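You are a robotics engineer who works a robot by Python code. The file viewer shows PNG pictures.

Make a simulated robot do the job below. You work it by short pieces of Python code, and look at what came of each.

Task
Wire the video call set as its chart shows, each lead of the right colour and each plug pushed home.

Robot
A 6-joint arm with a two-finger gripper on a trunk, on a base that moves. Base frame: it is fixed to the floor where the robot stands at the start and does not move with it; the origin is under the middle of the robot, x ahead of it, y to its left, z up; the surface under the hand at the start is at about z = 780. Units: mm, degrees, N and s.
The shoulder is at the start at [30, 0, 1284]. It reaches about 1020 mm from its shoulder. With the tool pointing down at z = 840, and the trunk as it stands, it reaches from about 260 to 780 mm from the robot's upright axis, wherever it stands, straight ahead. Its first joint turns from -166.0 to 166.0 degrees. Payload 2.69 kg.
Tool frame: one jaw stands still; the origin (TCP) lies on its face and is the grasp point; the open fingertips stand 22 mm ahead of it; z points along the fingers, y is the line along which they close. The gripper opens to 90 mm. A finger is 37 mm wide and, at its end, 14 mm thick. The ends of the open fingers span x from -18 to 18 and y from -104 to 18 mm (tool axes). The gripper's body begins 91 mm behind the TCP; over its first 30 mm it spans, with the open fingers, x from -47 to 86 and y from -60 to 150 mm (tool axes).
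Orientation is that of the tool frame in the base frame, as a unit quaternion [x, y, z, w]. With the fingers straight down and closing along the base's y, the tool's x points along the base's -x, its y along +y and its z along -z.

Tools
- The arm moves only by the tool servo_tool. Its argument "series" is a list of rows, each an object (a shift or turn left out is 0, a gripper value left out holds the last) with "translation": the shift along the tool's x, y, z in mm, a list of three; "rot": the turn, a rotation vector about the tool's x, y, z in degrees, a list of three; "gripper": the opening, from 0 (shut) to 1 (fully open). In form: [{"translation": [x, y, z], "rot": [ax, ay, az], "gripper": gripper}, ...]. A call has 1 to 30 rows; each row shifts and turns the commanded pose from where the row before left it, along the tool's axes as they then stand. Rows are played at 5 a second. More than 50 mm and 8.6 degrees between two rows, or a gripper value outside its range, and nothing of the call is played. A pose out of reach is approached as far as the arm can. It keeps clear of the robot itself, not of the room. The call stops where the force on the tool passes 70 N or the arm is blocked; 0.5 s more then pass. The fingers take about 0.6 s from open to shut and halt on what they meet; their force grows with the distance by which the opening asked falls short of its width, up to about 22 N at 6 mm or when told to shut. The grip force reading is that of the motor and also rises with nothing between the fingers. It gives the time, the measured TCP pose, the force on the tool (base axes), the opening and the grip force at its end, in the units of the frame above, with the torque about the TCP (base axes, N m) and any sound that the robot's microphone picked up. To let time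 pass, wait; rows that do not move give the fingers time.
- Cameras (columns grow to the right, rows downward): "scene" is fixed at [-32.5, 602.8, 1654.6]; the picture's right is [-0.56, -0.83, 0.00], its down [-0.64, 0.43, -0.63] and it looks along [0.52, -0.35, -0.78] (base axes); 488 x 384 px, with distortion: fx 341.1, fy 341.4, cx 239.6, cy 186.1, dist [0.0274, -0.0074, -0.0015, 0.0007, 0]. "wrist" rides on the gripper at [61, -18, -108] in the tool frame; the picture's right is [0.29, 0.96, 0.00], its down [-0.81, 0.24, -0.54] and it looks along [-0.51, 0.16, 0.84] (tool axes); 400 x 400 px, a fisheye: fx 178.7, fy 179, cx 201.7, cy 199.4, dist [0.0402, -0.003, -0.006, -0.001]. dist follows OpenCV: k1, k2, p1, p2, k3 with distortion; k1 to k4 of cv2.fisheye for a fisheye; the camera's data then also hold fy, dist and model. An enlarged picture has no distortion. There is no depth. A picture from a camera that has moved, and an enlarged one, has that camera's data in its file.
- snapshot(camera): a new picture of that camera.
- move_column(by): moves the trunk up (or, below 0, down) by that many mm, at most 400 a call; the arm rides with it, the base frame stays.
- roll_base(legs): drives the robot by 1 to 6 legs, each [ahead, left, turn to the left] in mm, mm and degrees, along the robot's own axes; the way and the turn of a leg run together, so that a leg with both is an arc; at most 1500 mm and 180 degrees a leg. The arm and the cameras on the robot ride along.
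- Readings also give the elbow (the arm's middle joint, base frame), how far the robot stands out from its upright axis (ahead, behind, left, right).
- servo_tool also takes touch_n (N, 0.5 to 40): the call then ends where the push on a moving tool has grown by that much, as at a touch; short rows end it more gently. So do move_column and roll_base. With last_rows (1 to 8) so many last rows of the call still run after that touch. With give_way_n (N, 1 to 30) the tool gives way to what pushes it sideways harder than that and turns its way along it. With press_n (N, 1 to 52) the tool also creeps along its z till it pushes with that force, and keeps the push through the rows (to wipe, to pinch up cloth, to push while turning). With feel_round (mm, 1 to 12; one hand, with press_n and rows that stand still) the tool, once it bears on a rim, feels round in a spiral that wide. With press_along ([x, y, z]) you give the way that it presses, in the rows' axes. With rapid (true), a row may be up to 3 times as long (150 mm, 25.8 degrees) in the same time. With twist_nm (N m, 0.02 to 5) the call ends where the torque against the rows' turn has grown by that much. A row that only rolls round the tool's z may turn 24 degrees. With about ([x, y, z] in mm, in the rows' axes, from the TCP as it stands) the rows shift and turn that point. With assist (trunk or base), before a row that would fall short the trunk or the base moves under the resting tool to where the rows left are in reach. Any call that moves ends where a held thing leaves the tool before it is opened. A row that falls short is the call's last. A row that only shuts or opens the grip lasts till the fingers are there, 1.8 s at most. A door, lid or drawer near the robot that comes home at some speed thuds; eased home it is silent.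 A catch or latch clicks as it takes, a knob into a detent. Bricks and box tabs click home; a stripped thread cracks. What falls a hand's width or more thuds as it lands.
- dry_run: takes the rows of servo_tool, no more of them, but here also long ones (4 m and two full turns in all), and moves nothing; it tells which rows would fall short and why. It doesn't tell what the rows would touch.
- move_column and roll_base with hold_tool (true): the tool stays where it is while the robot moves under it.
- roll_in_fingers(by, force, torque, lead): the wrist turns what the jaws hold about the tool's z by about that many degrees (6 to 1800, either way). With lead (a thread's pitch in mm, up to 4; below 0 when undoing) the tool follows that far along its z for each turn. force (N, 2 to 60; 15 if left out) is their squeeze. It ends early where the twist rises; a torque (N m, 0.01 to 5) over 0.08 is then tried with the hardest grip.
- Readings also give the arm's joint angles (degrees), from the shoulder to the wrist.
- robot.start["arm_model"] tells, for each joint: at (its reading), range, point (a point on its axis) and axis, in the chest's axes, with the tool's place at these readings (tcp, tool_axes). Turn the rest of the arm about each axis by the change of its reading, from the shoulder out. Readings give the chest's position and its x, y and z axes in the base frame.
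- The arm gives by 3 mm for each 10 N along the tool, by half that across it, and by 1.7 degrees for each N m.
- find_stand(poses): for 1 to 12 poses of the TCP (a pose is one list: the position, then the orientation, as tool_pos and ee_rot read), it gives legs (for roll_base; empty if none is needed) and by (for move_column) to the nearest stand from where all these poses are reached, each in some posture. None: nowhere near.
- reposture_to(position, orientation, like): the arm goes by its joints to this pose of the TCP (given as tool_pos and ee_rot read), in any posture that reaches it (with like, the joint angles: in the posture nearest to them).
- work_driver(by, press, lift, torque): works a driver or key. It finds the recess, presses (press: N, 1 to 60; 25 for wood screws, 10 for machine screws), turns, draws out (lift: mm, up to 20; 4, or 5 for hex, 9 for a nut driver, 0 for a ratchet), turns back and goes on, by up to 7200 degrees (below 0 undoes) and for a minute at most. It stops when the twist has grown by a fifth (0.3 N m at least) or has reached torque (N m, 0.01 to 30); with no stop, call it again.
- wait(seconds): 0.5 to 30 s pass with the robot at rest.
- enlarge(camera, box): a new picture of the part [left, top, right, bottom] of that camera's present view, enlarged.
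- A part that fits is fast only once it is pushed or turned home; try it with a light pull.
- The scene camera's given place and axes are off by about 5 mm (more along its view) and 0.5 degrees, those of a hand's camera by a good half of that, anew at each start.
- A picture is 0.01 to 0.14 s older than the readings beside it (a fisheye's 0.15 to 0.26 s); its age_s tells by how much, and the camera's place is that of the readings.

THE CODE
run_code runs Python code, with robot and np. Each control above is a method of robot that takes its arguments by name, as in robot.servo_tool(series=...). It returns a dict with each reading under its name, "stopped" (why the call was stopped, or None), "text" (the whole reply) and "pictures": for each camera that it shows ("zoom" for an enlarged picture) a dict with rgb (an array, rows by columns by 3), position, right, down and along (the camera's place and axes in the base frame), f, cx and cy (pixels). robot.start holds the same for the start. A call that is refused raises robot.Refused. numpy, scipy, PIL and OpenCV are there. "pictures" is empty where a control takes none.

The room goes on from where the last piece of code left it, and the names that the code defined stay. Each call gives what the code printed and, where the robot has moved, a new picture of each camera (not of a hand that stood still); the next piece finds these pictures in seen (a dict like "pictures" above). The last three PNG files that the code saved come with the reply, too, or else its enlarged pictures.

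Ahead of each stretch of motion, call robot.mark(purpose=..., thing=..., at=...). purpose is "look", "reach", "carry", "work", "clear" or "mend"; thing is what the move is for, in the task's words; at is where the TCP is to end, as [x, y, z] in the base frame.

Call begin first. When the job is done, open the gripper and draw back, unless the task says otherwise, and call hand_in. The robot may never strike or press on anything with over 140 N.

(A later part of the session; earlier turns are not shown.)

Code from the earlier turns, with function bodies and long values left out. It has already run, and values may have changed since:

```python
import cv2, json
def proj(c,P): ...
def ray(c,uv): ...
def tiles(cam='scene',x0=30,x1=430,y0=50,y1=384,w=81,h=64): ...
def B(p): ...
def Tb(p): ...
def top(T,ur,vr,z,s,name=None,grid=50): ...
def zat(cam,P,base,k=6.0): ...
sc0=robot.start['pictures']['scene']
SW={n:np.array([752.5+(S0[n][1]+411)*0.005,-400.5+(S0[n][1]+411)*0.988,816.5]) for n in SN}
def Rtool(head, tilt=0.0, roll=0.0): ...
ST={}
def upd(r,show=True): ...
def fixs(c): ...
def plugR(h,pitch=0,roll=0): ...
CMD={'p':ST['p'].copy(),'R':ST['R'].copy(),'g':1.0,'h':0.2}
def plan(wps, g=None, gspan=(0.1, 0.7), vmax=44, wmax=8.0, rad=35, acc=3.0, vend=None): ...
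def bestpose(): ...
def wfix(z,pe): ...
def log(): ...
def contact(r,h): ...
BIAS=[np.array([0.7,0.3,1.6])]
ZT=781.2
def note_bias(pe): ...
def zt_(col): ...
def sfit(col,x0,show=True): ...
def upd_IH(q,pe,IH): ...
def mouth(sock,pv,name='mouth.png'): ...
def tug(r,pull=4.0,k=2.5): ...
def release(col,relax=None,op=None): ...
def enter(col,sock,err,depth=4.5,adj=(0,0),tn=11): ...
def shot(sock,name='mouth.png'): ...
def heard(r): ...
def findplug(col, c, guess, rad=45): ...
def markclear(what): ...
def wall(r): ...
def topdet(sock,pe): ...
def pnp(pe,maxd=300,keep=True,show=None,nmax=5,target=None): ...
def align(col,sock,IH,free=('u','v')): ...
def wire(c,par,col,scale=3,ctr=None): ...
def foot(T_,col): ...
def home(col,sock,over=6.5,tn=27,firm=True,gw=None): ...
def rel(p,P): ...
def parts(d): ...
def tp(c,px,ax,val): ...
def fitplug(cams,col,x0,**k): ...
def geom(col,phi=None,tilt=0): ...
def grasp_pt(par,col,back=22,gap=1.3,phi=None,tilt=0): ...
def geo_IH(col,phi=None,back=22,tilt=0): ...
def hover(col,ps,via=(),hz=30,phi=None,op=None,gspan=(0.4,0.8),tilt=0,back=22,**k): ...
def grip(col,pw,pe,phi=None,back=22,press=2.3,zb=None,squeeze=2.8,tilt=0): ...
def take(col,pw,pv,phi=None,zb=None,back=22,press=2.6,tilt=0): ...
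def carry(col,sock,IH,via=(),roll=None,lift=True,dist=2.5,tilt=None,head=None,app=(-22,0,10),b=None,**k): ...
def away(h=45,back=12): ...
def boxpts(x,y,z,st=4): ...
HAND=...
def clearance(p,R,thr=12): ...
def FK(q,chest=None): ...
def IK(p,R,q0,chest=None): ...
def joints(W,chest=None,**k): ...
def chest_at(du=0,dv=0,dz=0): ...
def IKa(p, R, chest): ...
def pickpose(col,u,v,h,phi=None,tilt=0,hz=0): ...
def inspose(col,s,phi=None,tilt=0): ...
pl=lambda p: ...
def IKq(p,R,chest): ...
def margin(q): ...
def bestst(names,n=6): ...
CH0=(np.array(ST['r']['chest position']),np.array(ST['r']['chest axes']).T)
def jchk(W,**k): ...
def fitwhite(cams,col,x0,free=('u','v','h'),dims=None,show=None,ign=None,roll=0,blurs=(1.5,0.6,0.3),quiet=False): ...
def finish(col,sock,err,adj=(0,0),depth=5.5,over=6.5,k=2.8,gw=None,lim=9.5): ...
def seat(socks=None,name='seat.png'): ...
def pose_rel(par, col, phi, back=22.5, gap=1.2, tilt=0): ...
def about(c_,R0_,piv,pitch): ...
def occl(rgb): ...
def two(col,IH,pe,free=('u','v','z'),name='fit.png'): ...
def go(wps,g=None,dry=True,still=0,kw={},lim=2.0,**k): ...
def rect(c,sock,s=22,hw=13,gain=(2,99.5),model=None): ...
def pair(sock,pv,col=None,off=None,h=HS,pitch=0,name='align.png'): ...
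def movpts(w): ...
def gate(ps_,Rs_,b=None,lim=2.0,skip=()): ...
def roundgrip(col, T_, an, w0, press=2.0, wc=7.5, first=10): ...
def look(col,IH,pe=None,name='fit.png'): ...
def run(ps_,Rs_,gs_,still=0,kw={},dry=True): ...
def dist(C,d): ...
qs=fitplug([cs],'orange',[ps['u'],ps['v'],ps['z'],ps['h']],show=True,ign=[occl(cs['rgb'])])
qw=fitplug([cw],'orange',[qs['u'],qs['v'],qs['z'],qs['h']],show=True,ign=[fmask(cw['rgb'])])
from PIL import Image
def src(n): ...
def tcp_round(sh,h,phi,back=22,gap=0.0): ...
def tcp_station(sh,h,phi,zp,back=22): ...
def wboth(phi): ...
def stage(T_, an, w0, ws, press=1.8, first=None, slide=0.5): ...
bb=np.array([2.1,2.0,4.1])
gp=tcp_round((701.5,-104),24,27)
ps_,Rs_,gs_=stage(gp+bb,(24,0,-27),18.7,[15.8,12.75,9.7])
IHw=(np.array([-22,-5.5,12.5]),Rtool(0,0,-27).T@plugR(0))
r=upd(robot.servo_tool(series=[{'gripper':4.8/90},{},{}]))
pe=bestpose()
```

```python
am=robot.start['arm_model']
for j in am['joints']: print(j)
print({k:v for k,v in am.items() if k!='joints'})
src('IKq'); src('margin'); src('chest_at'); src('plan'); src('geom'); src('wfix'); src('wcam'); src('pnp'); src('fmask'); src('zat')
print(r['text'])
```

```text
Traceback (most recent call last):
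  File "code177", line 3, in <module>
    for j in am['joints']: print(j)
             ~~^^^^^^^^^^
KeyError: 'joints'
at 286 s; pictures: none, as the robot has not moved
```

```python
def Rf(h,t=70,psi=12): return Rtool(h+180,-t,-psi)
def IK2(p,R,ch=None):
    q=IKq(p,R,ch or CH0)
    if q is None: return None,None
    wrap=lambda a:(a+180)%360-180
    q2=q.copy(); q2[3]=wrap(q[3]+180); q2[4]=-q[4]; q2[5]=wrap(q[5]+180); return q,q2
def mg(q):
    if q is None: return -99
    return min(145-q[2],q[2]-25,abs(q[4])-10,113-abs(q[4]),162-abs(q[3]),170-abs(q[5]),116-q[1],q[1]+20)
print('now',IKq(CMD['p'],CMD['R'],CH0).round(0))
PK={'orange2':(701,-104,30),'red1':(378,-183,176),'red2':(390,-233,163),'green1':(574,277,52),'green2':(551,279,50),'pink1':(451,47,-97),'pink2':(401,62,-93),'purple1':(397,433,117),'purple2':(355,413,113)}
def pk(n,t=70,psi=12):
    u,v,h=PK[n]; a=np.radians(h); return B([u-20*np.cos(a),v-20*np.sin(a),800]),Rf(h,t,psi)
def ins(s,t=70,psi=12,h=0): return B(SW[s]+[-24,-5,13]),Rf(h,t,psi)
for dz in (0,150,300):
  for dv in (0,100,-100):
    print('dv',dv,'dz',dz); ch=chest_at(0,dv,dz)
    for nm,(p,R) in [('orange2',pk('orange2')),('S_DC',ins('S_DC')),('P_LEFT',ins('P_LEFT')),('H_DC',ins('H_DC')),('red1',pk('red1')),('red2',pk('red2'))]:
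        a,b=IK2(p,R,ch); print('  %-8s'%nm,None if a is None else (a.round(0),round(mg(a)),b[3:].round(0),round(mg(b))))
```

```text
now [ 11.  56.  57.  22.  83. -41.]
dv 0 dz 0
  orange2  (array([ 17.,  42., 116., 130.,  55.,   5.]), 29, array([ -50.,  -55., -175.]), -5)
  S_DC     (array([  -0.,   39.,  115., -174.,   45.,  -16.]), -12, array([  6., -45., 164.]), 6)
  P_LEFT   (array([  8.,  39., 114., 176.,  44., -11.]), -14, array([ -4., -44., 169.]), 1)
  H_DC     (array([ -20.,   42.,  109., -146.,   45.,  -30.]), 16, array([ 34., -45., 150.]), 20)
  red1     (array([ 14.,  54.,  88.,  -5., 109., -16.]), 4, array([ 175., -109.,  164.]), -13)
  red2     (array([ 23.,  57.,  80.,  -1., 113., -14.]), 0, array([ 179., -113.,  166.]), -17)
dv 100 dz 0
  orange2  (array([ 27.,  45., 109., 116.,  57.,  12.]), 36, array([ -64.,  -57., -168.]), 2)
  S_DC     (array([ 11.,  40., 113., 171.,  44.,  -8.]), -9, array([ -9., -44., 172.]), -2)
  P_LEFT   (array([ 19.,  41., 110., 160.,  43.,  -3.]), 2, array([-20., -43., 177.]), -7)
  H_DC     (array([  -9.,   40.,  114., -161.,   45.,  -22.]), 1, array([ 19., -45., 158.]), 12)
  red1     (array([ 22.,  57.,  80., -14., 112., -23.]), 1, array([ 166., -112.,  157.]), -4)
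  red2     (array([ 30.,  62.,  68.,  -9., 120., -20.]), -7, array([ 171., -120.,  160.]), -9)
dv -100 dz 0
  orange2  (array([  5.,  41., 119., 144.,  54.,  -1.]), 18, array([-36., -54., 179.]), -9)
  S_DC     (array([ -12.,   40.,  113., -158.,   45.,  -23.]), 4, array([ 22., -45., 157.]), 13)
  P_LEFT   (array([  -4.,   39.,  115., -168.,   45.,  -18.]), -6, array([ 12., -45., 162.]), 8)
  H_DC     (array([ -30.,   46.,  100., -130.,   44.,  -40.]), 32, array([ 50., -44., 140.]), 30)
  red1     (array([  4.,  52.,  91.,   4., 107., -10.]), 6, array([-176., -107.,  170.]), -14)
  red2     (array([ 14.,  54.,  88.,   8., 109.,  -8.]), 4, array([-172., -109.,  172.]), -10)
dv 0 dz 150
  orange2  (array([ 17.,  62., 108., 135.,  64.,  -6.]), 27, array([-45., -64., 174.]), -4)
  S_DC     (array([  -0.,   59.,  109., -175.,   58.,  -14.]), -13, array([  5., -58., 166.]), 4)
  P_LEFT   (array([  8.,  59., 108., 176.,  58., -12.]), -14, array([ -4., -58., 168.]), 2)
  H_DC     (array([ -20.,   60.,  103., -151.,   55.,  -21.]), 11, array([ 29., -55., 159.]), 11)
  red1     (array([ 14.,  71.,  80.,  -5., 100., -15.]), 13, array([ 175., -100.,  165.]), -13)
  red2     (array([ 23.,  74.,  72.,  -1., 105., -13.]), 8, array([ 179., -105.,  167.]), -17)
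dv 100 dz 150
  orange2  (array([ 27.,  64., 101., 122.,  62.,   1.]), 40, array([ -58.,  -62., -179.]), -9)
  S_DC     (array([ 11.,  59., 107., 172.,  57., -11.]), -10, array([ -8., -57., 169.]), 1)
  P_LEFT   (array([ 19.,  60., 104., 163.,  55.,  -8.]), -1, array([-17., -55., 172.]), -2)
  H_DC     (array([  -9.,   59.,  108., -165.,   58.,  -17.]), -3, array([ 15., -58., 163.]), 7)
  red1     (array([ 22.,  74.,  72., -13., 104., -21.]), 9, array([ 167., -104.,  159.]), -5)
  red2     (array([ 30.,  79.,  58.,  -9., 113., -19.]), 0, array([ 171., -113.,  161.]), -9)
dv -100 dz 150
  orange2  (array([  5.,  62., 111., 148.,  64.,  -9.]), 14, array([-32., -64., 171.]), -1)
  S_DC     (array([ -12.,   59.,  107., -162.,   57.,  -17.]), 0, array([ 18., -57., 163.]), 7)
  P_LEFT   (array([  -4.,   59.,  109., -170.,   58.,  -15.]), -8, array([ 10., -58., 165.]), 5)
  H_DC     (array([ -30.,   63.,   94., -138.,   52.,  -29.]), 24, array([ 42., -52., 151.]), 19)
  red1     (array([  4.,  69.,  83.,   4.,  97., -11.]), 16, array([-176.,  -97.,  169.]), -14)
  red2     (array([14., 71., 80.,  7., 99., -9.]), 14, array([-173.,  -99.,  171.]), -11)
dv 0 dz 300
  orange2  (array([ 17.,  83.,  92., 137.,  67.,  -9.]), 25, array([-43., -67., 171.]), -1)
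  S_DC     (array([  -0.,   79.,   95., -175.,   64.,  -13.]), -13, array([  5., -64., 167.]), 3)
  P_LEFT   (array([  8.,  79.,  94., 177.,  64., -12.]), -15, array([ -3., -64., 168.]), 2)
  H_DC     (array([ -20.,   80.,   88., -153.,   60.,  -18.]), 9, array([ 27., -60., 162.]), 8)
  red1     (array([ 14.,  91.,  61.,  -5.,  98., -15.]), 15, array([175., -98., 165.]), -13)
  red2     (array([ 23.,  95.,  51.,  -1., 105., -13.]), 8, array([ 179., -105.,  167.]), -17)
dv 100 dz 300
  orange2  (array([ 27.,  84.,  85., 123.,  64.,  -3.]), 32, array([-57., -64., 177.]), -7)
  S_DC     (array([ 11.,  79.,  93., 173.,  63., -12.]), -11, array([ -7., -63., 168.]), 2)
  P_LEFT   (array([ 19.,  80.,  90., 164.,  61., -10.]), -2, array([-16., -61., 170.]), 0)
  H_DC     (array([  -9.,   79.,   93., -166.,   63.,  -15.]), -4, array([ 14., -63., 165.]), 5)
  red1     (array([ 22.,  95.,  51., -13., 104., -21.]), 9, array([ 167., -104.,  159.]), -5)
  red2     (array([ 30., 105.,  27.,  -9., 118., -20.]), -5, array([ 171., -118.,  160.]), -9)
dv -100 dz 300
  orange2  (array([  5.,  83.,  95., 149.,  69., -12.]), 13, array([-31., -69., 168.]), 2)
  S_DC     (array([ -12.,   80.,   93., -163.,   63.,  -15.]), -1, array([ 17., -63., 165.]), 5)
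  P_LEFT   (array([  -4.,   79.,   95., -171.,   64.,  -14.]), -9, array([  9., -64., 166.]), 4)
  H_DC     (array([ -30.,   83.,   79., -140.,   56.,  -25.]), 22, array([ 40., -56., 155.]), 15)
  red1     (array([  4.,  90.,  65.,   4.,  95., -11.]), 18, array([-176.,  -95.,  169.]), -14)
  red2     (array([14., 91., 61.,  7., 98., -9.]), 15, array([-173.,  -98.,  171.]), -11)
at 286 s; pictures: none, as the robot has not moved
```

```python
TT=[fixs(z_) for z_ in tiles('scene',150,430,60,330)]
im=top(TT,(260,800),(-420,200),784,2.0,'top.png')
print(im.shape)
```

```text
(1080, 1240, 3)
at 286 s; pictures: top.png
```

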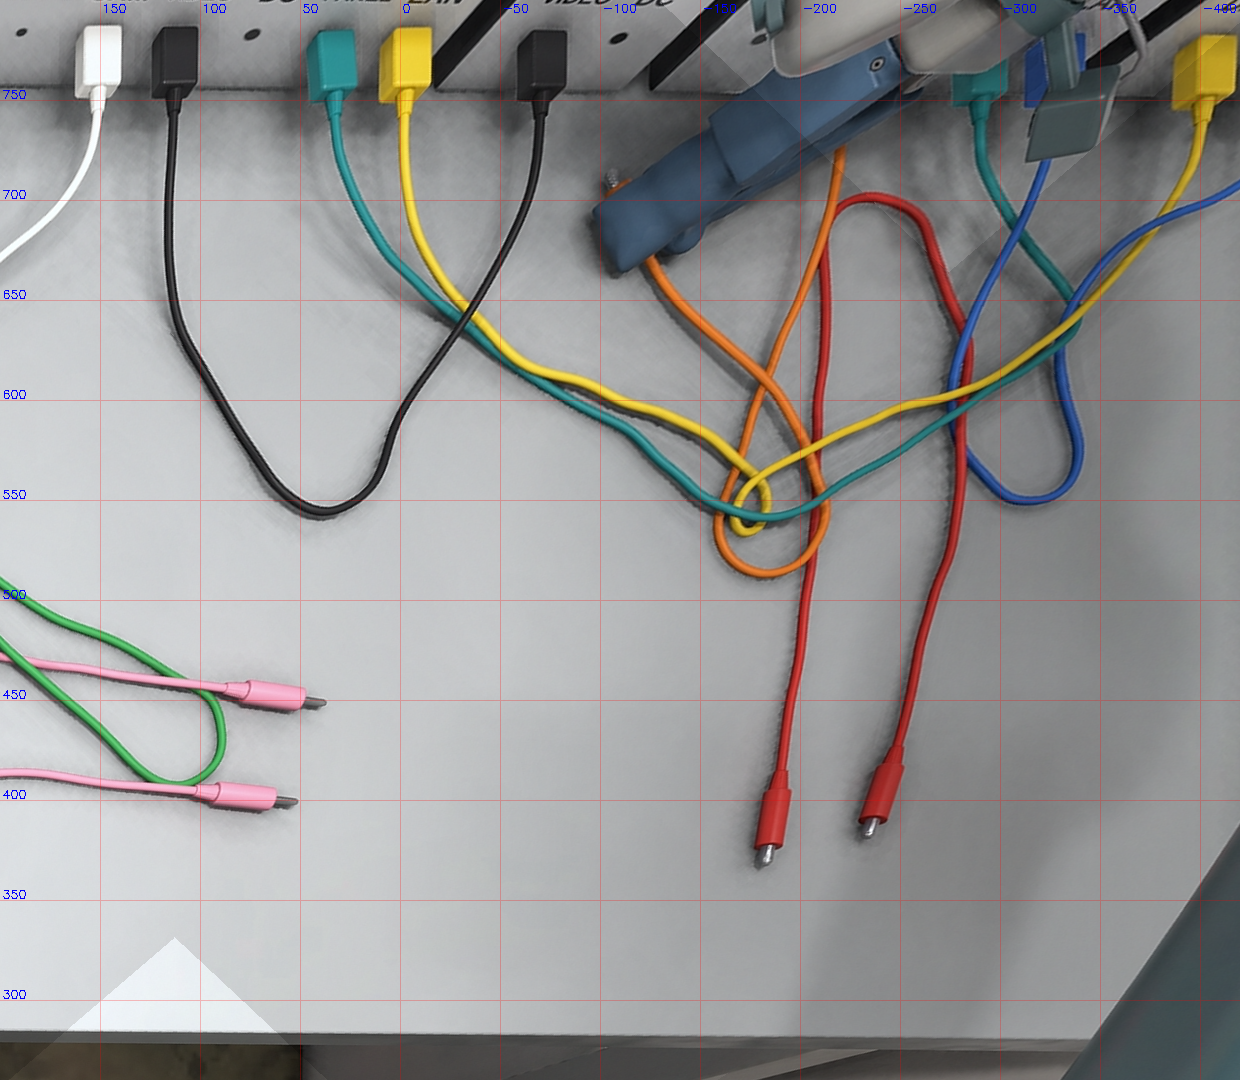

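```python
PK['orange2']=(701,-104,33)
def mgB(p,R,ch,sign):
    q=IKq(p,R,ch)
    if q is None: return -99,None
    q=q.copy()
    if sign>0 and q[3]<-90: q[3]+=360
    if sign<0 and q[3]>90: q[3]-=360
    return min(145-q[2],q[2]-25,q[4]-10,115-q[4],164-abs(q[3]),172-abs(q[5]),116-q[1]),q
res_=[]
for du in (0,25,45):
  for dv in range(60,260,20):
    for dz in (0,100,200,300):
        ch=chest_at(du,dv,dz)
        m=[mgB(*pk('orange2'),ch,1)[0],mgB(*ins('S_DC',70,0),ch,1)[0],mgB(*ins('P_LEFT',70,0),ch,1)[0],mgB(*pk('red1'),ch,0)[0],mgB(*pk('red2'),ch,0)[0],mgB(*ins('H_DC',70,32),ch,-1)[0]]
        res_.append((min(m),du,dv,dz,np.round(m,0)))
res_.sort(key=lambda x:-x[0])
for x in res_[:12]: print(x)
print()
for x in res_:
    if x[1] in(0,45) and x[3]==0 and x[2] in (140,160,200,240): print(x)
```

```text
(np.float64(4.466982997420089), 45, 140, 100, array([39.,  5., 15., 13.,  4.,  5.]))
(np.float64(3.877621648904011), 45, 140, 200, array([46.,  4., 13., 17.,  7.,  4.]))
(np.float64(3.5117640284500737), 45, 140, 300, array([32.,  4., 12., 17.,  4.,  4.]))
(np.float64(3.1704044077165463), 25, 140, 200, array([45.,  4., 13., 14.,  3.,  4.]))
(np.float64(2.686382630689991), 45, 120, 100, array([37.,  3., 12., 14.,  6.,  8.]))
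(np.float64(2.4355625571314476), 25, 120, 100, array([40.,  2., 12., 12.,  3.,  8.]))
(np.float64(2.1321826539092967), 45, 160, 100, array([41.,  8., 18., 12.,  3.,  2.]))
(np.float64(1.7178257700286679), 45, 100, 0, array([31.,  2., 13.,  9.,  2., 13.]))
(np.float64(1.4842645390107236), 45, 120, 200, array([45.,  1., 10., 18.,  9.,  7.]))
(np.float64(1.361765782859095), 25, 140, 100, array([42.,  5., 15., 11.,  1.,  5.]))
(np.float64(1.2435708931415093), 45, 160, 200, array([45.,  7., 15., 16.,  5.,  1.]))
(np.float64(1.1729427431463364), 25, 120, 200, array([45.,  1., 10., 15.,  5.,  6.]))

(np.float64(-1.1181782052002802), 45, 140, 0, array([35.,  9., 19.,  7., -1.,  7.]))
(np.float64(-2.675395143179202), 45, 160, 0, array([37., 12., 22.,  6., -3.,  4.]))
(np.float64(-6.1591851038784995), 45, 200, 0, array([42., 18., 28.,  4., -6., -2.]))
(np.float64(-7.751505403826698), 0, 140, 0, array([42.,  8., 19.,  1., -8.,  8.]))
(np.float64(-9.599659614434785), 0, 160, 0, array([ 45.,  11.,  22.,   0., -10.,   5.]))
(np.float64(-10.382092476820205), 45, 240, 0, array([ 48.,  24.,  35.,   2., -10.,  -8.]))
(np.float64(-14.009673878953436), 0, 200, 0, array([ 50.,  18.,  29.,  -2., -14.,  -1.]))
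(np.float64(-20.483447785604255), 0, 240, 0, array([ 52.,  24.,  32.,  -4., -20.,  -7.]))
at 286 s; pictures: none, as the robot has not moved
```

```python
s=robot.snapshot(camera='scene')['pictures']['scene']; c=fixs(s)
im=cv2.resize(s['rgb'],None,fx=3,fy=3,interpolation=cv2.INTER_CUBIC)
cx,cy=ST['r']['robot x, y, heading'][:2]
for (rad_,z_,colr) in [(150,700,(255,0,0)),(200,640,(0,255,0)),(170,680,(255,255,0)),(270,200,(0,255,255))]:
    for a in np.arange(0,360,4):
        P=np.array([cx+rad_*np.cos(np.radians(a)),cy+rad_*np.sin(np.radians(a)),z_]); uv=proj(c,P)
        cv2.circle(im,(int(uv[0]*3+1),int(uv[1]*3+1)),2,colr,-1)
for z_ in range(0,1000,100):
    uv=proj(c,np.array([cx,cy,z_])); cv2.putText(im,str(z_),(int(uv[0]*3),int(uv[1]*3)),0,0.5,(255,0,255),1); cv2.circle(im,(int(uv[0]*3+1),int(uv[1]*3+1)),3,(255,0,255),-1)
Image.fromarray(im[400:,700:]).save('s.png')
```

```text
at 286 s; pictures: s.png
```

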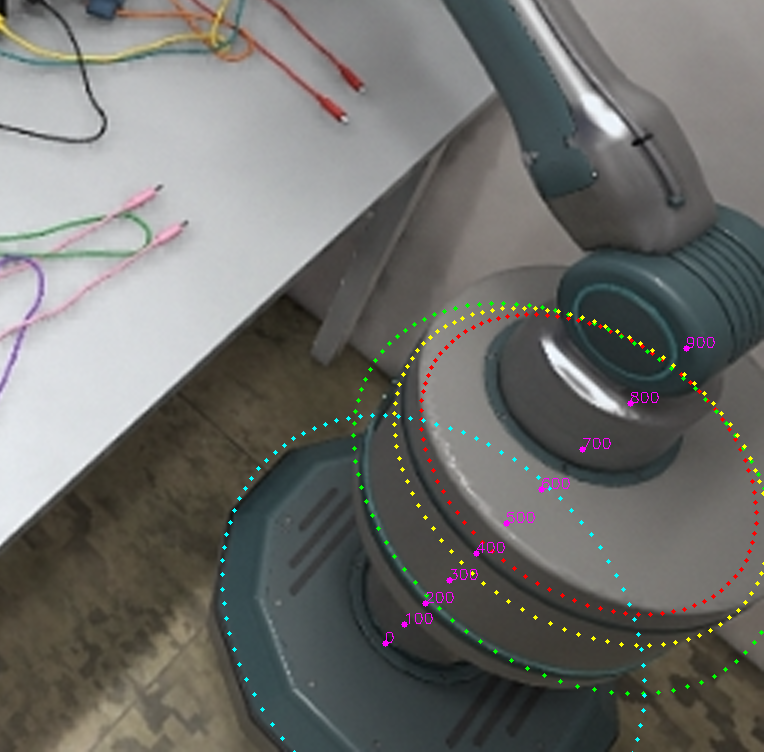

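```python
res_=[]
for du in (45,65,85):
  for dv in range(60,260,10):
    for dz in (0,50,100,200):
        ch=chest_at(du,dv,dz)
        m=[mgB(*pk('orange2'),ch,1)[0],mgB(*ins('S_DC',70,3),ch,1)[0],mgB(*ins('P_LEFT',70,6),ch,1)[0],mgB(*pk('red1'),ch,0)[0],mgB(*pk('red2'),ch,0)[0],mgB(*ins('H_DC',70,32),ch,-1)[0]]
        res_.append((round(min(m),1),du,dv,dz,np.round(m,0)))
res_.sort(key=lambda x:-x[0])
for x in res_[:8]: print(x)
for x in res_:
    if x[1] in(85,) and x[3]==0 and x[2] in (120,140,160,180,200): print(x)
ch=chest_at(85,150,0)
for t in (70,76,82):
  for psi in (12,6,0,-5):
    p,R=ins('S_DC',t,psi); print(t,psi,mgB(p,R,ch,1)[1].round(0),clearance(Tb(p),R,25))
```

```text
(np.float64(5.6), 85, 140, 50, array([31.,  6., 14., 16.,  7.,  6.]))
(np.float64(4.7), 65, 140, 50, array([33.,  5., 13., 13.,  5.,  6.]))
(np.float64(4.6), 85, 130, 0, array([28.,  6., 14., 12.,  5.,  9.]))
(np.float64(4.5), 85, 140, 100, array([33.,  5., 12., 19., 10.,  5.]))
(np.float64(4.3), 85, 150, 50, array([32.,  7., 15., 15.,  7.,  4.]))
(np.float64(4.1), 65, 140, 100, array([36.,  4., 12., 16.,  7.,  5.]))
(np.float64(4.1), 85, 130, 50, array([29.,  4., 12., 16.,  8.,  7.]))
(np.float64(4.0), 65, 150, 50, array([35.,  7., 15., 13.,  4.,  4.]))
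(np.float64(4.0), 85, 120, 0, array([27.,  4., 13., 13.,  5., 10.]))
(np.float64(4.0), 85, 140, 0, array([29.,  7., 16., 12.,  4.,  7.]))
(np.float64(2.5), 85, 160, 0, array([31., 10., 19., 11.,  3.,  4.]))
(np.float64(0.7), 85, 180, 0, array([34., 14., 22., 10.,  1.,  1.]))
(np.float64(-2.6), 85, 200, 0, array([36., 17., 25.,  9., -1., -3.]))
70 12 [ 20.  35. 126. 161.  52.  -6.] [('fixed', 'table', 23.4), ('fixed', 'row1', -3.5), ('moving', 'table', 22.6), ('moving', 'row1', 8.8)]
70 6 [ 21.  35. 125. 157.  52.   2.] [('fixed', 'table', 23.0), ('fixed', 'row1', -3.5), ('moving', 'table', 24.8), ('moving', 'row1', 8.8)]
70 0 [ 22.  35. 125. 153.  52.  10.] [('fixed', 'table', 22.9), ('fixed', 'row1', -3.5), ('moving', 'row1', 8.8)]
70 -5 [ 23.  35. 124. 150.  52.  16.] [('fixed', 'table', 21.4), ('fixed', 'row1', -3.5), ('moving', 'row1', 8.8)]
76 12 [ 21.  38. 126. 160.  61.  -7.] [('fixed', 'row1', -2.3), ('green', 'table', 21.0), ('moving', 'table', 22.9), ('moving', 'row1', 10.3)]
76 6 [ 22.  38. 126. 157.  61.   0.] [('fixed', 'table', 24.7), ('fixed', 'row1', -2.3), ('green', 'table', 22.5), ('moving', 'row1', 10.3)]
76 0 [ 23.  38. 126. 155.  61.   7.] [('fixed', 'table', 24.5), ('fixed', 'row1', -2.3), ('green', 'table', 24.2), ('moving', 'row1', 10.3)]
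76 -5 [ 23.  38. 125. 153.  61.  13.] [('fixed', 'table', 23.0), ('fixed', 'row1', -2.3), ('green', 'table', 23.0), ('moving', 'row1', 10.3)]
82 12 [ 22.  41. 126. 159.  70.  -8.] [('fixed', 'row1', -0.8), ('body', 'table', 23.5), ('green', 'table', 10.9), ('moving', 'table', 23.5), ('moving', 'row1', 12.1)]
82 6 [ 23.  41. 126. 157.  70.  -1.] [('fixed', 'row1', -0.8), ('green', 'table', 12.2), ('moving', 'row1', 12.1)]
82 0 [ 23.  41. 126. 156.  70.   5.] [('fixed', 'row1', -0.8), ('green', 'table', 13.9), ('moving', 'row1', 12.1)]
82 -5 [ 23.  41. 125. 155.  70.  11.] [('fixed', 'table', 24.9), ('fixed', 'row1', -0.8), ('green', 'table', 12.7), ('white', 'table', 18.3), ('moving', 'row1', 12.1)]
at 286 s; pictures: none, as the robot has not moved
```

```python
def fa(h,t=70,psi=11): return (h-180,-t,-psi)
def Rf(h,t=70,psi=11): return Rtool(*fa(h,t,psi))
def flatgeo(t=70,psi=11,d=24,zp=None):
    # plug in the tool frame for the laid-flat grip: fixed finger's lower corner on the table, plug on the table against the pad,
    # shoulder d ahead of the moving tip's ball
    tt=np.radians(t); A_=np.array([np.cos(tt),0,np.sin(tt)]); Bv=np.array([-np.sin(tt),0,np.cos(tt)])
    bc=21.5*np.cos(tt)+18.5*np.sin(tt)-0.6; b=bc-5.5/np.tan(np.radians(45-psi/2))
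    a=np.dot([-11.5,0,1],A_)+d
    P=A_*a+Bv*b+[0,-5.5,0]
    return P,Rf(0,t,psi).T@plugR(0)
def flat_tcp(sh,h,t=70,psi=11,d=24,gap=0.0):
    P,_=flatgeo(t,psi,d); P=P+[0,-gap,0]
    p=np.array([sh[0],sh[1],0])-Tb(Rf(h,t,psi)@P); p[2]=ZT+5.5-Tb(Rf(h,t,psi)@flatgeo(t,psi,d)[0])[2]; return p
gp=flat_tcp((701.5,-104),36); print(gp.round(1),flatgeo()[0].round(1),clearance(gp,Rf(36),30))
c=Tb(CMD['p']); up=-Tb(CMD['R'][:,2])
W=[(c+[0,0,4]+up*16,24,0,-27),(c+[-25,5,70],5,-6,-20),(np.array([650,-115,890]),-70,-38,-12),(gp+[-15,-10,75],*fa(36))]
ps_,Rs_,gs_,Q=plan(W,rad=90,wmax=8.2)
J=np.array([IKq(p,R,CH0) for p,R in zip(ps_,Rs_)])
for i in range(len(J)): print(i+1,Q[i].round(0),J[i].round(0),clearance(Q[i][:3]-bb,Rs_[i],20))
```

```text
[ 685.7 -118.   804.9] [-9.2 -5.5 25.7] [('fixed', 'table', -0.8), ('body', 'table', 19.7), ('green', 'table', 7.5), ('moving', 'table', -1.2)]
1 [ 685. -115.  813.   24.   -0.  -27.] [ 11.  56.  56.  22.  84. -40.] [('fixed', 'table', 8.6), ('body', 'row1', 7.9), ('green', 'row1', 13.1), ('moving', 'table', 8.8), ('moving', 'row1', 14.7)]
2 [ 680. -115.  831.   20.   -1.  -25.] [ 11.  53.  59.  21.  83. -36.] []
3 [ 671. -112.  850.   13.   -3.  -23.] [ 11.  49.  63.  20.  81. -29.] []
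4 [ 664. -109.  864.    6.   -6.  -21.] [ 10.  47.  65.  19.  80. -22.] []
5 [ 659. -108.  872.   -1.   -9.  -20.] [ 10.  46.  66.  18.  81. -14.] []
6 [ 657. -108.  876.   -9.  -12.  -19.] [10. 46. 65. 18. 82. -7.] []
7 [ 656. -109.  878.  -16.  -15.  -18.] [10. 46. 65. 19. 83. -1.] []
8 [ 656. -110.  879.  -23.  -18.  -17.] [11. 47. 64. 20. 85.  5.] []
9 [ 655. -111.  881.  -30.  -21.  -16.] [11. 47. 63. 21. 86. 12.] []
10 [ 654. -111.  883.  -38.  -24.  -15.] [12. 47. 64. 23. 86. 17.] [('white', 'monitor', 18.1)]
11 [ 653. -112.  884.  -45.  -27.  -15.] [13. 47. 64. 26. 87. 23.] [('white', 'monitor', 8.8)]
12 [ 652. -113.  886.  -52.  -30.  -14.] [14. 47. 65. 29. 86. 28.] [('white', 'monitor', 2.8)]
13 [ 651. -114.  887.  -60.  -34.  -13.] [15. 46. 67. 32. 85. 33.] [('white', 'monitor', 0.2)]
14 [ 651. -115.  888.  -67.  -37.  -13.] [16. 45. 69. 35. 84. 37.] [('white', 'monitor', 1.2)]
15 [ 652. -116.  889.  -74.  -40.  -12.] [18. 44. 72. 39. 82. 40.] [('white', 'monitor', 5.7)]
16 [ 653. -117.  888.  -81.  -43.  -12.] [19. 43. 76. 43. 79. 42.] [('white', 'monitor', 11.6)]
17 [ 655. -118.  887.  -89.  -46.  -12.] [20. 42. 80. 48. 75. 44.] []
18 [ 657. -120.  886.  -96.  -49.  -12.] [21. 41. 84. 54. 72. 44.] []
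19 [ 659. -121.  885. -103.  -52.  -12.] [22. 39. 88. 60. 68. 44.] []
20 [ 661. -122.  884. -110.  -56.  -11.] [22. 38. 93. 67. 64. 42.] []
21 [ 663. -123.  883. -118.  -59.  -11.] [23. 37. 98. 74. 61. 39.] []
22 [ 665. -125.  882. -125.  -62.  -11.] [ 23.  36. 103.  83.  58.  35.] []
23 [ 667. -126.  881. -132.  -65.  -11.] [ 22.  35. 107.  94.  55.  30.] []
24 [ 669. -127.  881. -139.  -68.  -11.] [ 22.  34. 111. 103.  54.  25.] []
25 [ 670. -128.  880. -143.  -69.  -11.] [ 21.  34. 114. 110.  54.  21.] []
26 [ 671. -128.  880. -144.  -70.  -11.] [ 21.  33. 114. 112.  54.  20.] []
at 286 s; pictures: none, as the robot has not moved
```

```python
hov=gp+[-25,-15,70]
W=[(c+[0,0,4]+up*16,24,0,-27),(c+[-35,5,70],5,-10,-20),(np.array([615,-110,880]),-70,-46,-12),(hov,*fa(36))]
ps_,Rs_,gs_,Q=plan(W,rad=90,wmax=8.2)
J=np.array([IKq(p,R,CH0) for p,R in zip(ps_,Rs_)]); print(len(J),np.abs(np.diff(J,axis=0)).max(0).round(0))
for i in range(len(J)):
    cl=clearance(Q[i][:3]-bb,Rs_[i],25)
    if cl: print(i+1,Q[i].round(0),cl)
robot.mark(purpose='mend',thing='orange plug 2: come at it with the hand laid flat',at=[float(x) for x in B(hov)])
ps_=[B(c+[0,0,4.5])]+ps_; Rs_=[CMD['R']]+Rs_; gs_=[18/90]+[None]*len(gs_)
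gate(ps_[1:],Rs_[1:],b=bb,lim=4)
r=run(ps_,Rs_,gs_); CMD.update(h=Q[-1][3],tilt=Q[-1][4],roll=Q[-1][5]); print(r['joint angles'])
```

```text
26 [ 1.  4.  4. 10.  4.  7.]
1 [ 685. -115.  814.   24.   -0.  -27.] [('fixed', 'table', 8.6), ('body', 'row1', 7.9), ('green', 'row1', 13.1), ('moving', 'table', 8.8), ('moving', 'row1', 14.7)]
2 [ 679. -115.  831.   20.   -2.  -26.] [('fixed', 'table', 25.0), ('body', 'row1', 22.5)]
11 [ 627. -109.  877.  -43.  -33.  -15.] [('white', 'monitor', 24.7)]
12 [ 624. -109.  878.  -50.  -36.  -14.] [('white', 'monitor', 20.9)]
13 [ 621. -109.  879.  -57.  -40.  -13.] [('white', 'monitor', 20.7)]
14 [ 619. -110.  879.  -64.  -43.  -13.] [('white', 'monitor', 23.4)]
t=292.0 tcp(T) [ 658.  -135.7  871.3] yaw/pitch/roll [-116.81   67.46   29.51] F(T) [0.1 0.6 0.9] M [0.01 0.02 0.05] w 17.4 gf 0.1 stop None
[22.1, 33.1, 0.0, 116.9, 112.9, 55.4, 17.4]
at 292 s; pictures: scene, wrist
```

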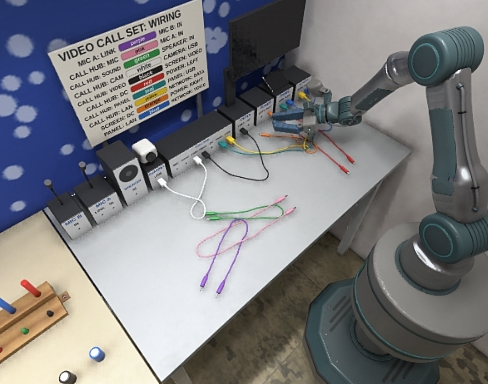

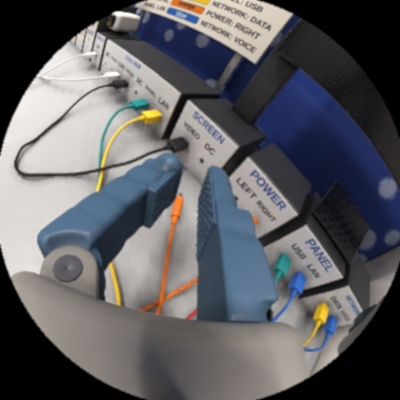

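```python
pe=bestpose(); log(); note_bias(pe)
def capsule(w,n=400):
    rng=np.random.default_rng(0); d=rng.normal(size=(n,3)); d/=np.linalg.norm(d,axis=1)[:,None]
    return np.vstack([d*9.7+[s*11.5,-(w+9.7),1] for s in(-1,1)])
def drawhand(c,pe,w,R=None,keys=('green',),sc=2):
    R=ST['R'] if R is None else R
    im=cv2.resize(c['rgb'],None,fx=sc,fy=sc,interpolation=cv2.INTER_CUBIC)
    def hull(P,colr):
        uv=np.array([proj(c,p) for p in P@R.T+pe])*sc+(sc-1)/2
        cv2.polylines(im,[cv2.convexHull((uv*16).astype(np.int32))],True,colr,1,cv2.LINE_AA,4)
    hull(capsule(w),(255,0,255))
    hull(np.array([[x,0,z] for x in(-18.5,18.5) for z in(-40,21.5)]),(255,255,0))
    for k in keys: hull(HAND[k],(0,255,0))
    return im
a=fixs(zat('scene',pe+ST['R']@np.array([0,-10,-5]),sc0,k=10)); b=fixs(zat('scene',pe+ST['R']@np.array([0,-10,-70]),sc0,k=5))
A_=drawhand(a,pe,17.4); B_=drawhand(b,pe,17.4,keys=('green','body','cam'))
Image.fromarray(np.hstack([A_,B_])).save('h.png'); print(A_.shape)
Image.fromarray(np.hstack([cv2.resize(a['rgb'],None,fx=2,fy=2,interpolation=cv2.INTER_CUBIC),cv2.resize(b['rgb'],None,fx=2,fy=2,interpolation=cv2.INTER_CUBIC)])).save('h0.png')
print(Tb(ST['R'].T@(a['position']-pe)), ST['R'].T@(a['position']-pe))
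```

```text
cmd [ 660.7 -133.   874.9] read [ 658.  -135.7  871.3] cam [ 657.5 -134.5  870.1]
  bias [3.  2.1 4.2] mean [2.5 2.  3.3]
(770, 976, 3)
[ 742.69758563 -909.26478762 -372.67018284] [ 872.37414599 -785.70064726 -372.67018284]
at 292 s; pictures: h.png, h0.png
```

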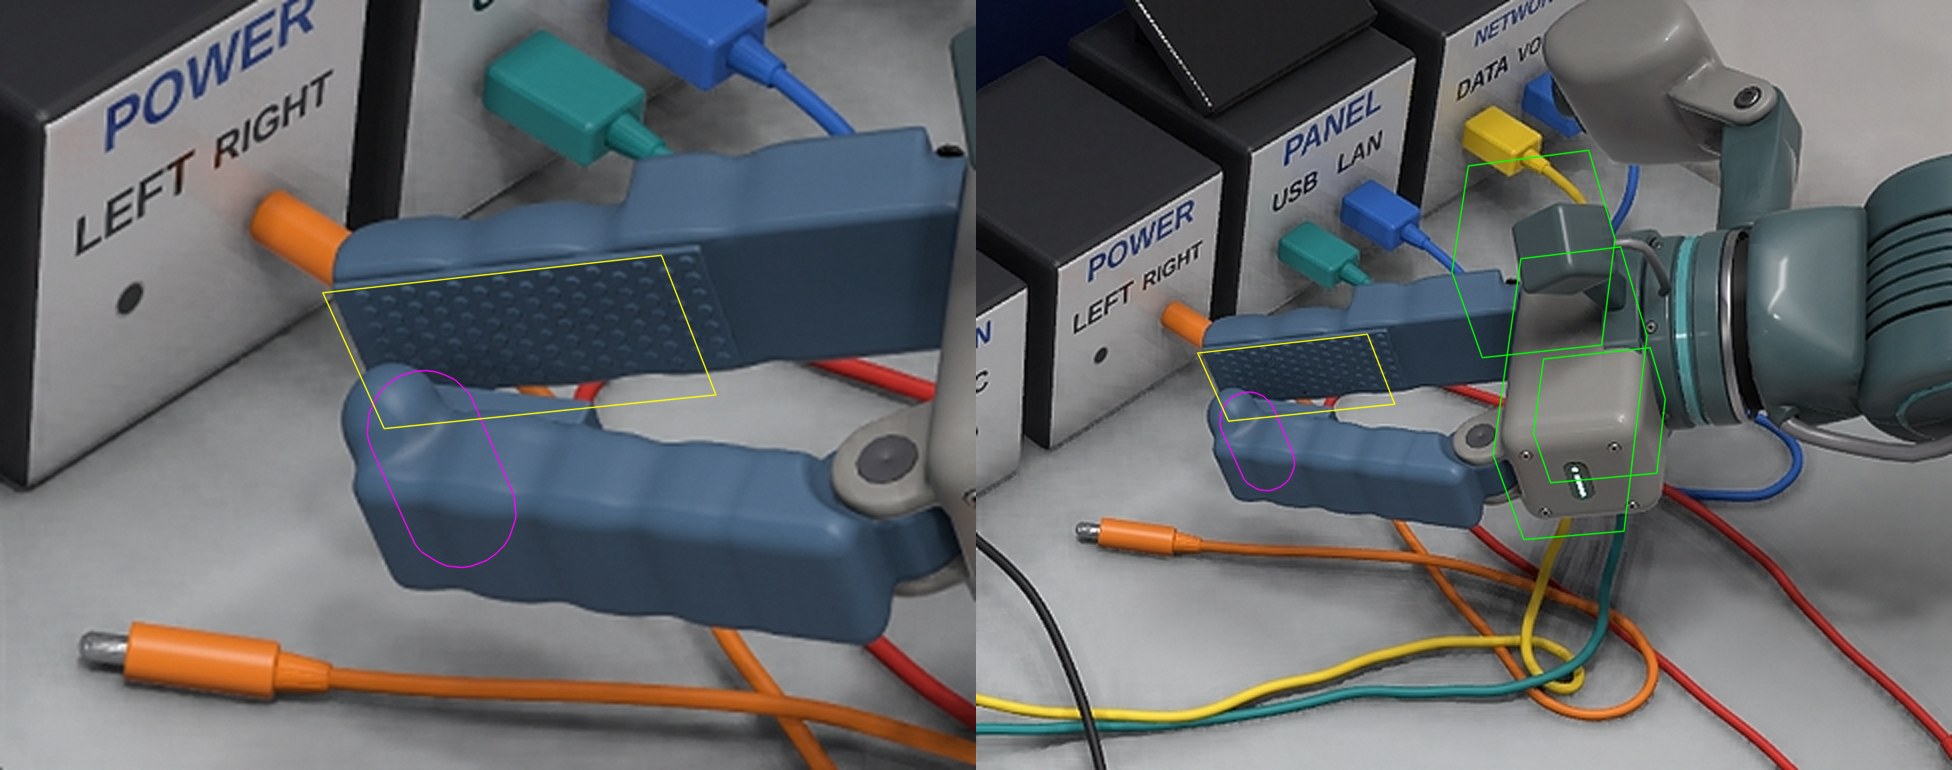

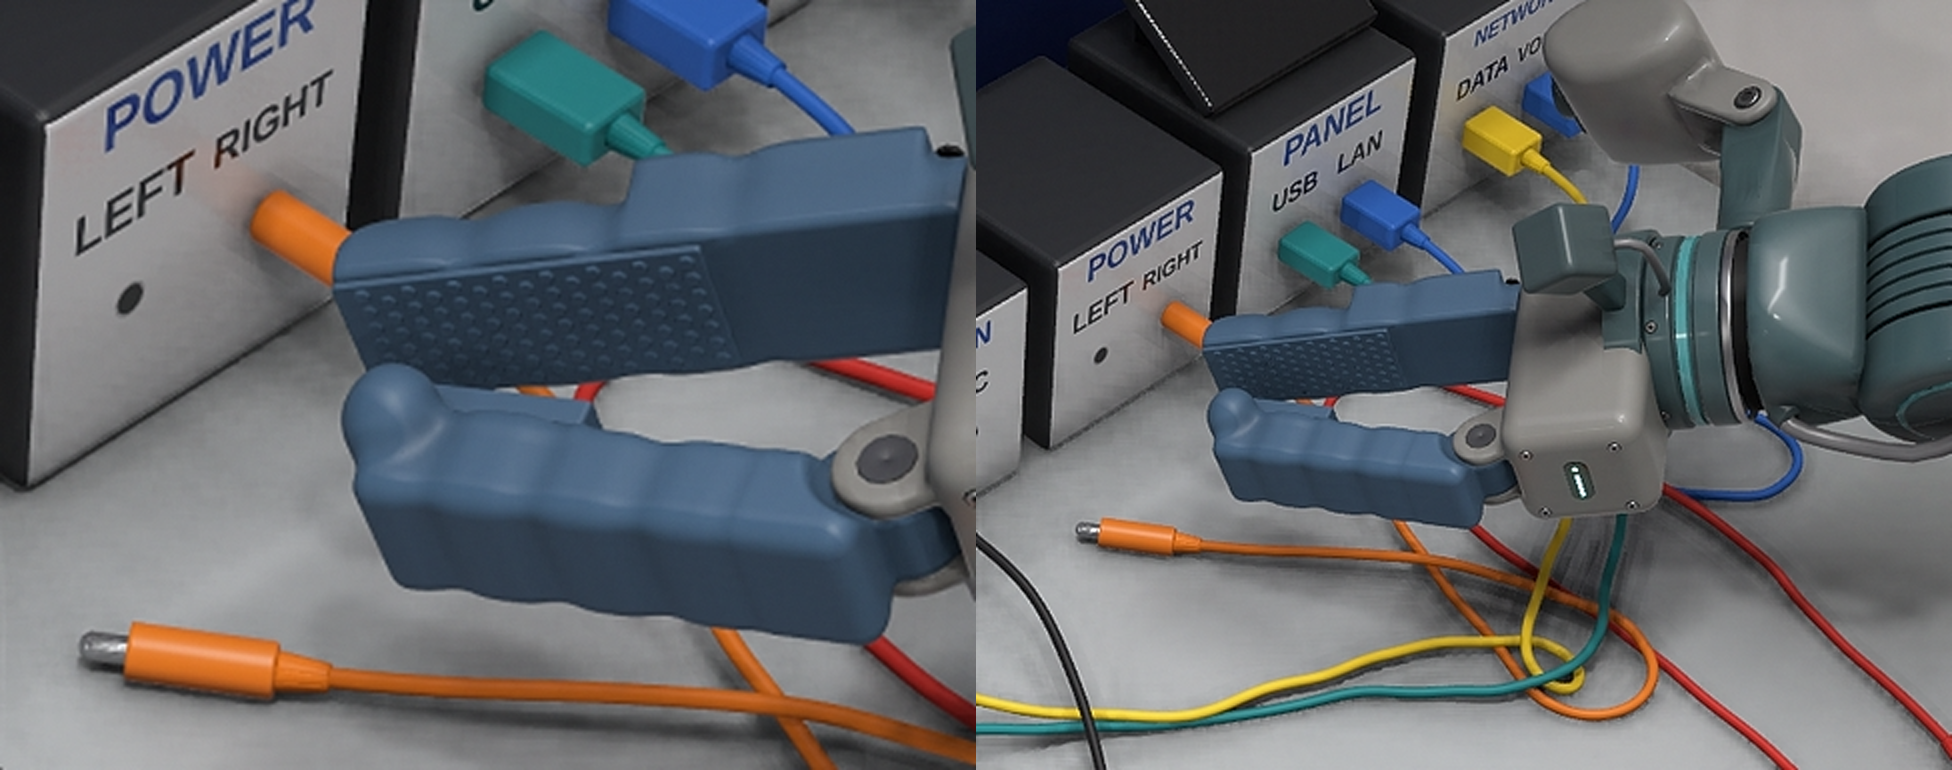

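```python
wz=wfix(zat('wrist',pe+ST['R']@np.array([0,-18,-2]),ST['w'],k=4),pe)
az=fixs(zat('scene',pe+ST['R']@np.array([0,-15,-5]),sc0,k=14))
def big(c,sc=2,gain=1.5): return np.clip(cv2.resize(c['rgb'],None,fx=sc,fy=sc,interpolation=cv2.INTER_CUBIC).astype(float)*gain,0,255).astype(np.uint8)
Image.fromarray(big(wz,2.5,1.3)).save('w.png'); Image.fromarray(big(az,2.5)).save('s.png'); print(wz['rgb'].shape,az['rgb'].shape)
for c_ in (wz,az):
    o=proj(c_,pe); print([((proj(c_,pe+ST['R'][:,i])-o)*2.5).round(2) for i in range(3)], (o*2.5).round(1))
```

```text
(400, 400, 3) (385, 488, 3)
[array([  3.75, -10.72]), array([12.37,  3.17]), array([-0.09, -6.54])] [764.8 568.1]
[array([-2.79, -6.49]), array([ 1.4 , -7.67]), array([-9.47,  1.01])] [574.3 365. ]
at 292 s; pictures: w.png, s.png
```

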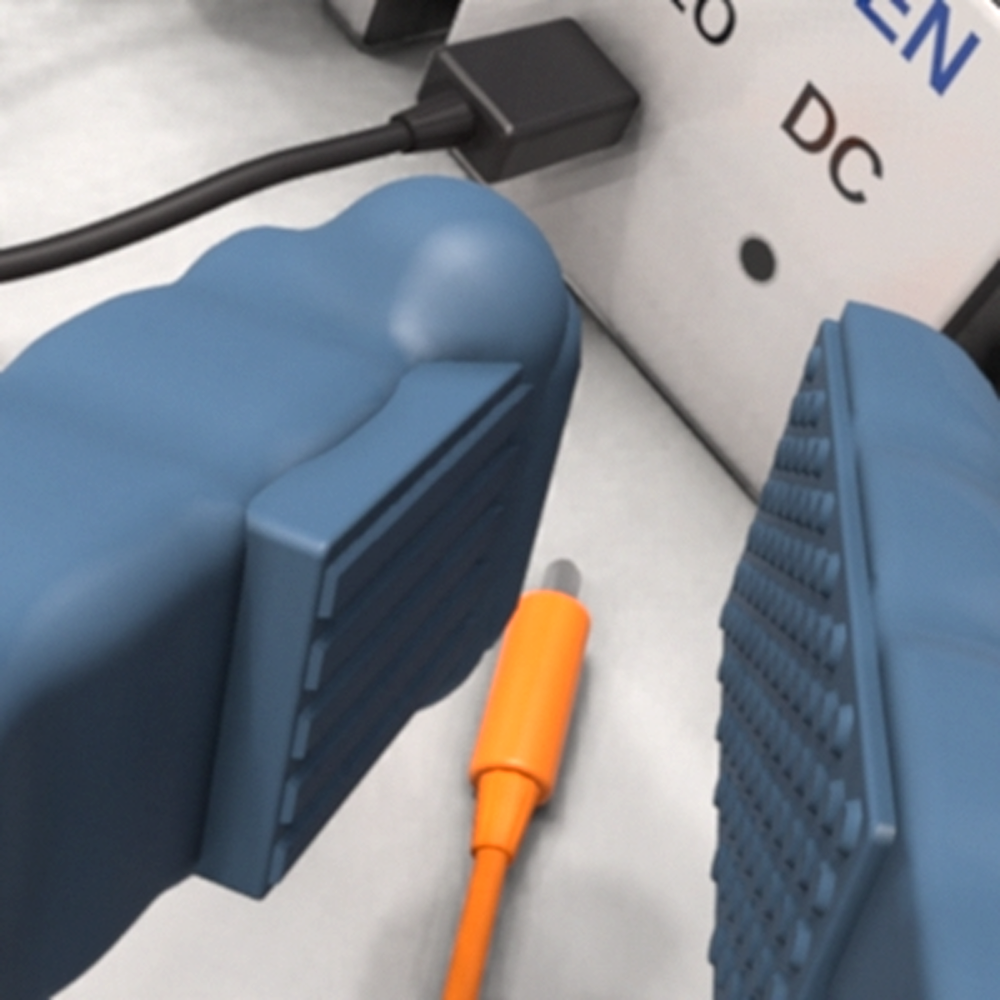

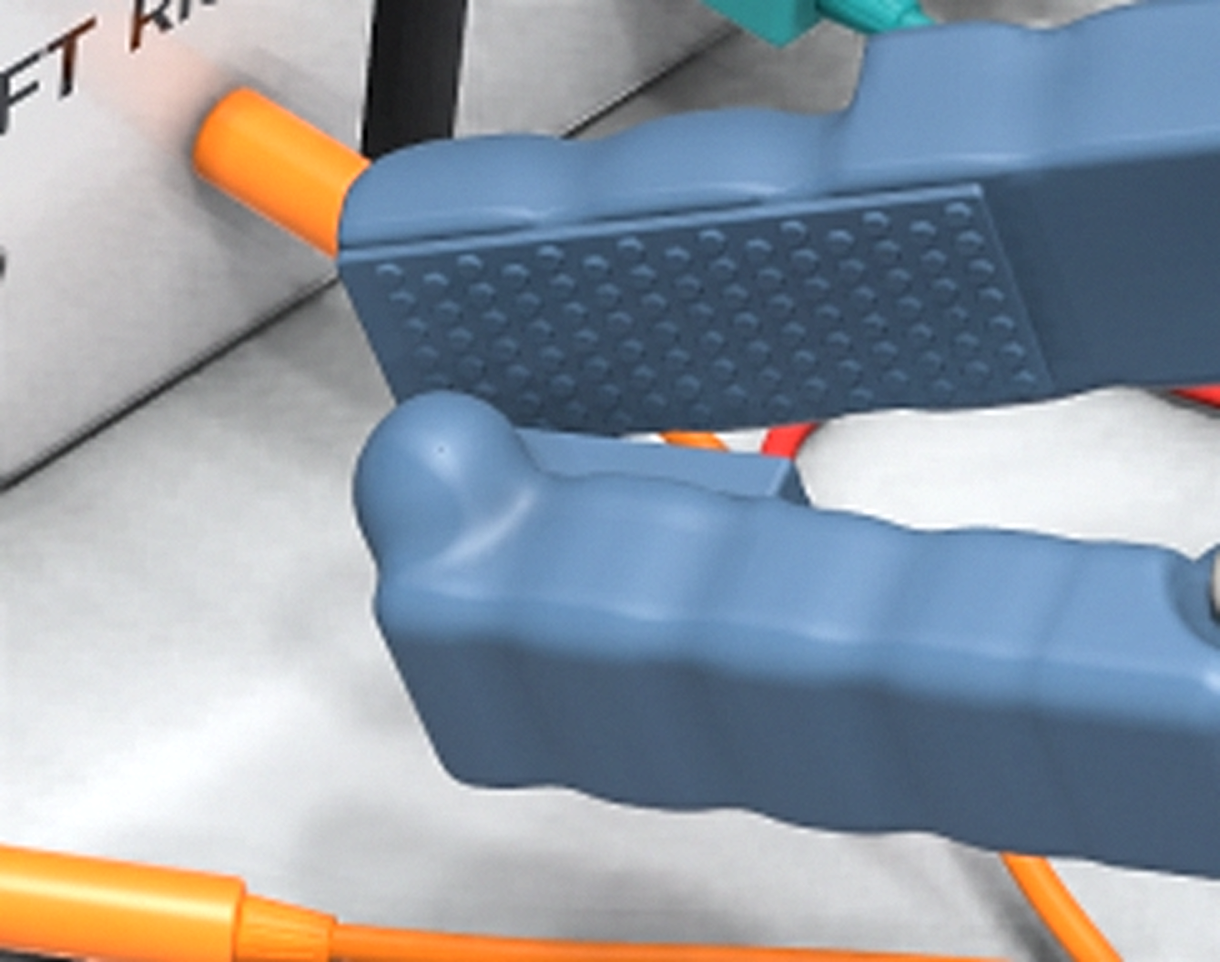

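```python
def tri2(pw_,ps__,off=np.zeros(3)):
    o1=wz['position']; d1=ray(wz,(np.array(pw_)+0.5)/2.5-0.5); o2=az['position']+off; d2=ray(az,(np.array(ps__)+0.5)/2.5-0.5)
    d1=d1/np.linalg.norm(d1); d2=d2/np.linalg.norm(d2)
    t=np.linalg.lstsq(np.stack([d1,-d2],1),o2-o1,rcond=None)[0]; P1=o1+t[0]*d1; P2=o2+t[1]*d2
    return (ST['R'].T@(P1-pe)).round(1),(ST['R'].T@(P2-pe)).round(1),t.round(0)
for nm,a_,b_ in [('fix front',(826,322),(340,262)),('fix rear',(880,832),(978,186)),('mov rear',(322,550),(793,459)),('ball',(435,308),(446,482))]:
    print(nm,*tri2(a_,b_))
print('ball r wrist',133/2.5/wz['f'],'scene',91/2.5/az['f']*1230)
def toolpl(c_,px,axis,val):
    o=ST['R'].T@(c_['position']-pe); d=ST['R'].T@ray(c_,(np.array(px)+0.5)/2.5-0.5); return (o+d*(val-o[axis])/d[axis]).round(1)
print('scene on y=0: front',toolpl(az,(340,262),1,0),'rear up',toolpl(az,(978,186),1,0),'rear low',toolpl(az,(1050,392),1,0))
for x_ in (15,17,18.5):
    print(x_,'mov rear up',toolpl(wz,(322,550),0,x_),'low',toolpl(wz,(263,897),0,-x_),'pad front up',toolpl(wz,(522,366),0,x_),'box end',toolpl(az,(377,610),0,x_),toolpl(az,(455,780),0,-x_))
for x_ in (-9,-11.5,-14): print('far ball edge',x_,toolpl(wz,(415,712),0,x_),toolpl(wz,(500,625),0,x_),'centre?',toolpl(wz,(395,600),0,x_))
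```

```text
fix front [12.9  1.6 20.4] [15.   3.6 20.9] [ 141. 1230.]
fix rear [ 13.5   1.5 -46.7] [ 15.8   3.5 -45.6] [  82. 1210.]
mov rear [ 12.3 -29.1 -31.9] [ 14.1 -27.7 -30.5] [  93. 1195.]
ball [ 12.1 -28.8   3.9] [ 14.6 -26.5   5.2] [ 124. 1206.]
ball r wrist 0.08066717210007582 scene 9.398971344599559
scene on y=0: front [18.9  0.  19.1] rear up [ 19.6   0.  -47.1] rear low [-11.2   0.  -46.4]
15 mov rear up [ 15.  -28.6 -36.2] low [-15.  -29.1 -30.6] pad front up [ 15.  -21.5  -8.2] box end [ 15.  -42.5   9.7] [-15.  -39.7  11.2]
17 mov rear up [ 17.  -28.2 -39.3] low [-17.  -29.3 -28.6] pad front up [ 17.  -21.4 -12.5] box end [ 17.  -44.2   8.8] [-17.  -38.   12.1]
18.5 mov rear up [ 18.5 -27.9 -41.7] low [-18.5 -29.5 -27. ] pad front up [ 18.5 -21.3 -15.8] box end [ 18.5 -45.5   8.2] [-18.5 -36.8  12.7]
far ball edge -9 [ -9.  -22.9 -16. ] [ -9.  -18.6  -2.8] centre? [ -9.  -26.8  -2.9]
far ball edge -11.5 [-11.5 -23.1 -12.7] [-11.5 -18.6   0.9] centre? [-11.5 -27.    0.8]
far ball edge -14 [-14.  -23.2  -9.4] [-14.  -18.6   4.7] centre? [-14.  -27.3   4.6]
at 292 s; pictures: none, as the robot has not moved
```

```python
robot.mark(purpose='reach',thing='orange plug 2',at=[float(x) for x in CMD['p']])
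r=upd(robot.roll_base(legs=[[80,160,0]],hold_tool=True)); print(r['text'])
CH0=(np.array(r['chest position']),np.array(r['chest axes']).T)
pe=bestpose(); log(); print(Tb(np.r_[r['robot x, y, heading'][:2],0]).round(0))
qs=sfit('orange',(701.5,-104,36))
```

```text
t=296.4 tcp(T) [ 658.6 -132.2  872.1] yaw/pitch/roll [-116.55   67.5    29.58] F(T) [-0.7 -0.2  0.1] M [ 0.    0.01 -0.01] w 17.4 gf 0.0 stop None
clock: 296.4
tool_pos: [671.0, -30.5, 872.1]
ee_rot: [0.733, 0.359, 0.559, -0.145]
wrist_force: [-0.7, -0.3, 0.1]
wrist_torque: [0.0, 0.01, -0.01]
width: 17.4
finger_force: 0.0
joint angles: [43.2, 34.8, 0.0, 113.3, 92.3, 65.6, 22.3]
elbow: [306.5, -42.0, 1250.5]
trunk travel left (down, up): [-8.0, 532.0]
robot x, y, heading: [60.1, 97.5, 9.2]
stands out: [614.0, 270.0, 270.0, 422.0]
chest position: [61.2, 96.0, 938.1]
chest axes: [[0.9875, 0.1578, -0.0025], [-0.1578, 0.9875, 0.0017], [0.0028, -0.0013, 1.0]]
  cmd [ 660.7 -133.   874.9] read [ 658.6 -132.2  872.1] cam [ 660.2 -132.4  869.9]
[74. 87.  0.]
orange {'u': 705.99, 'v': -103.76, 'h': 35.05, 'rms': 0.07}
at 296 s; pictures: scene, wrist, 1148_zoom.png
```

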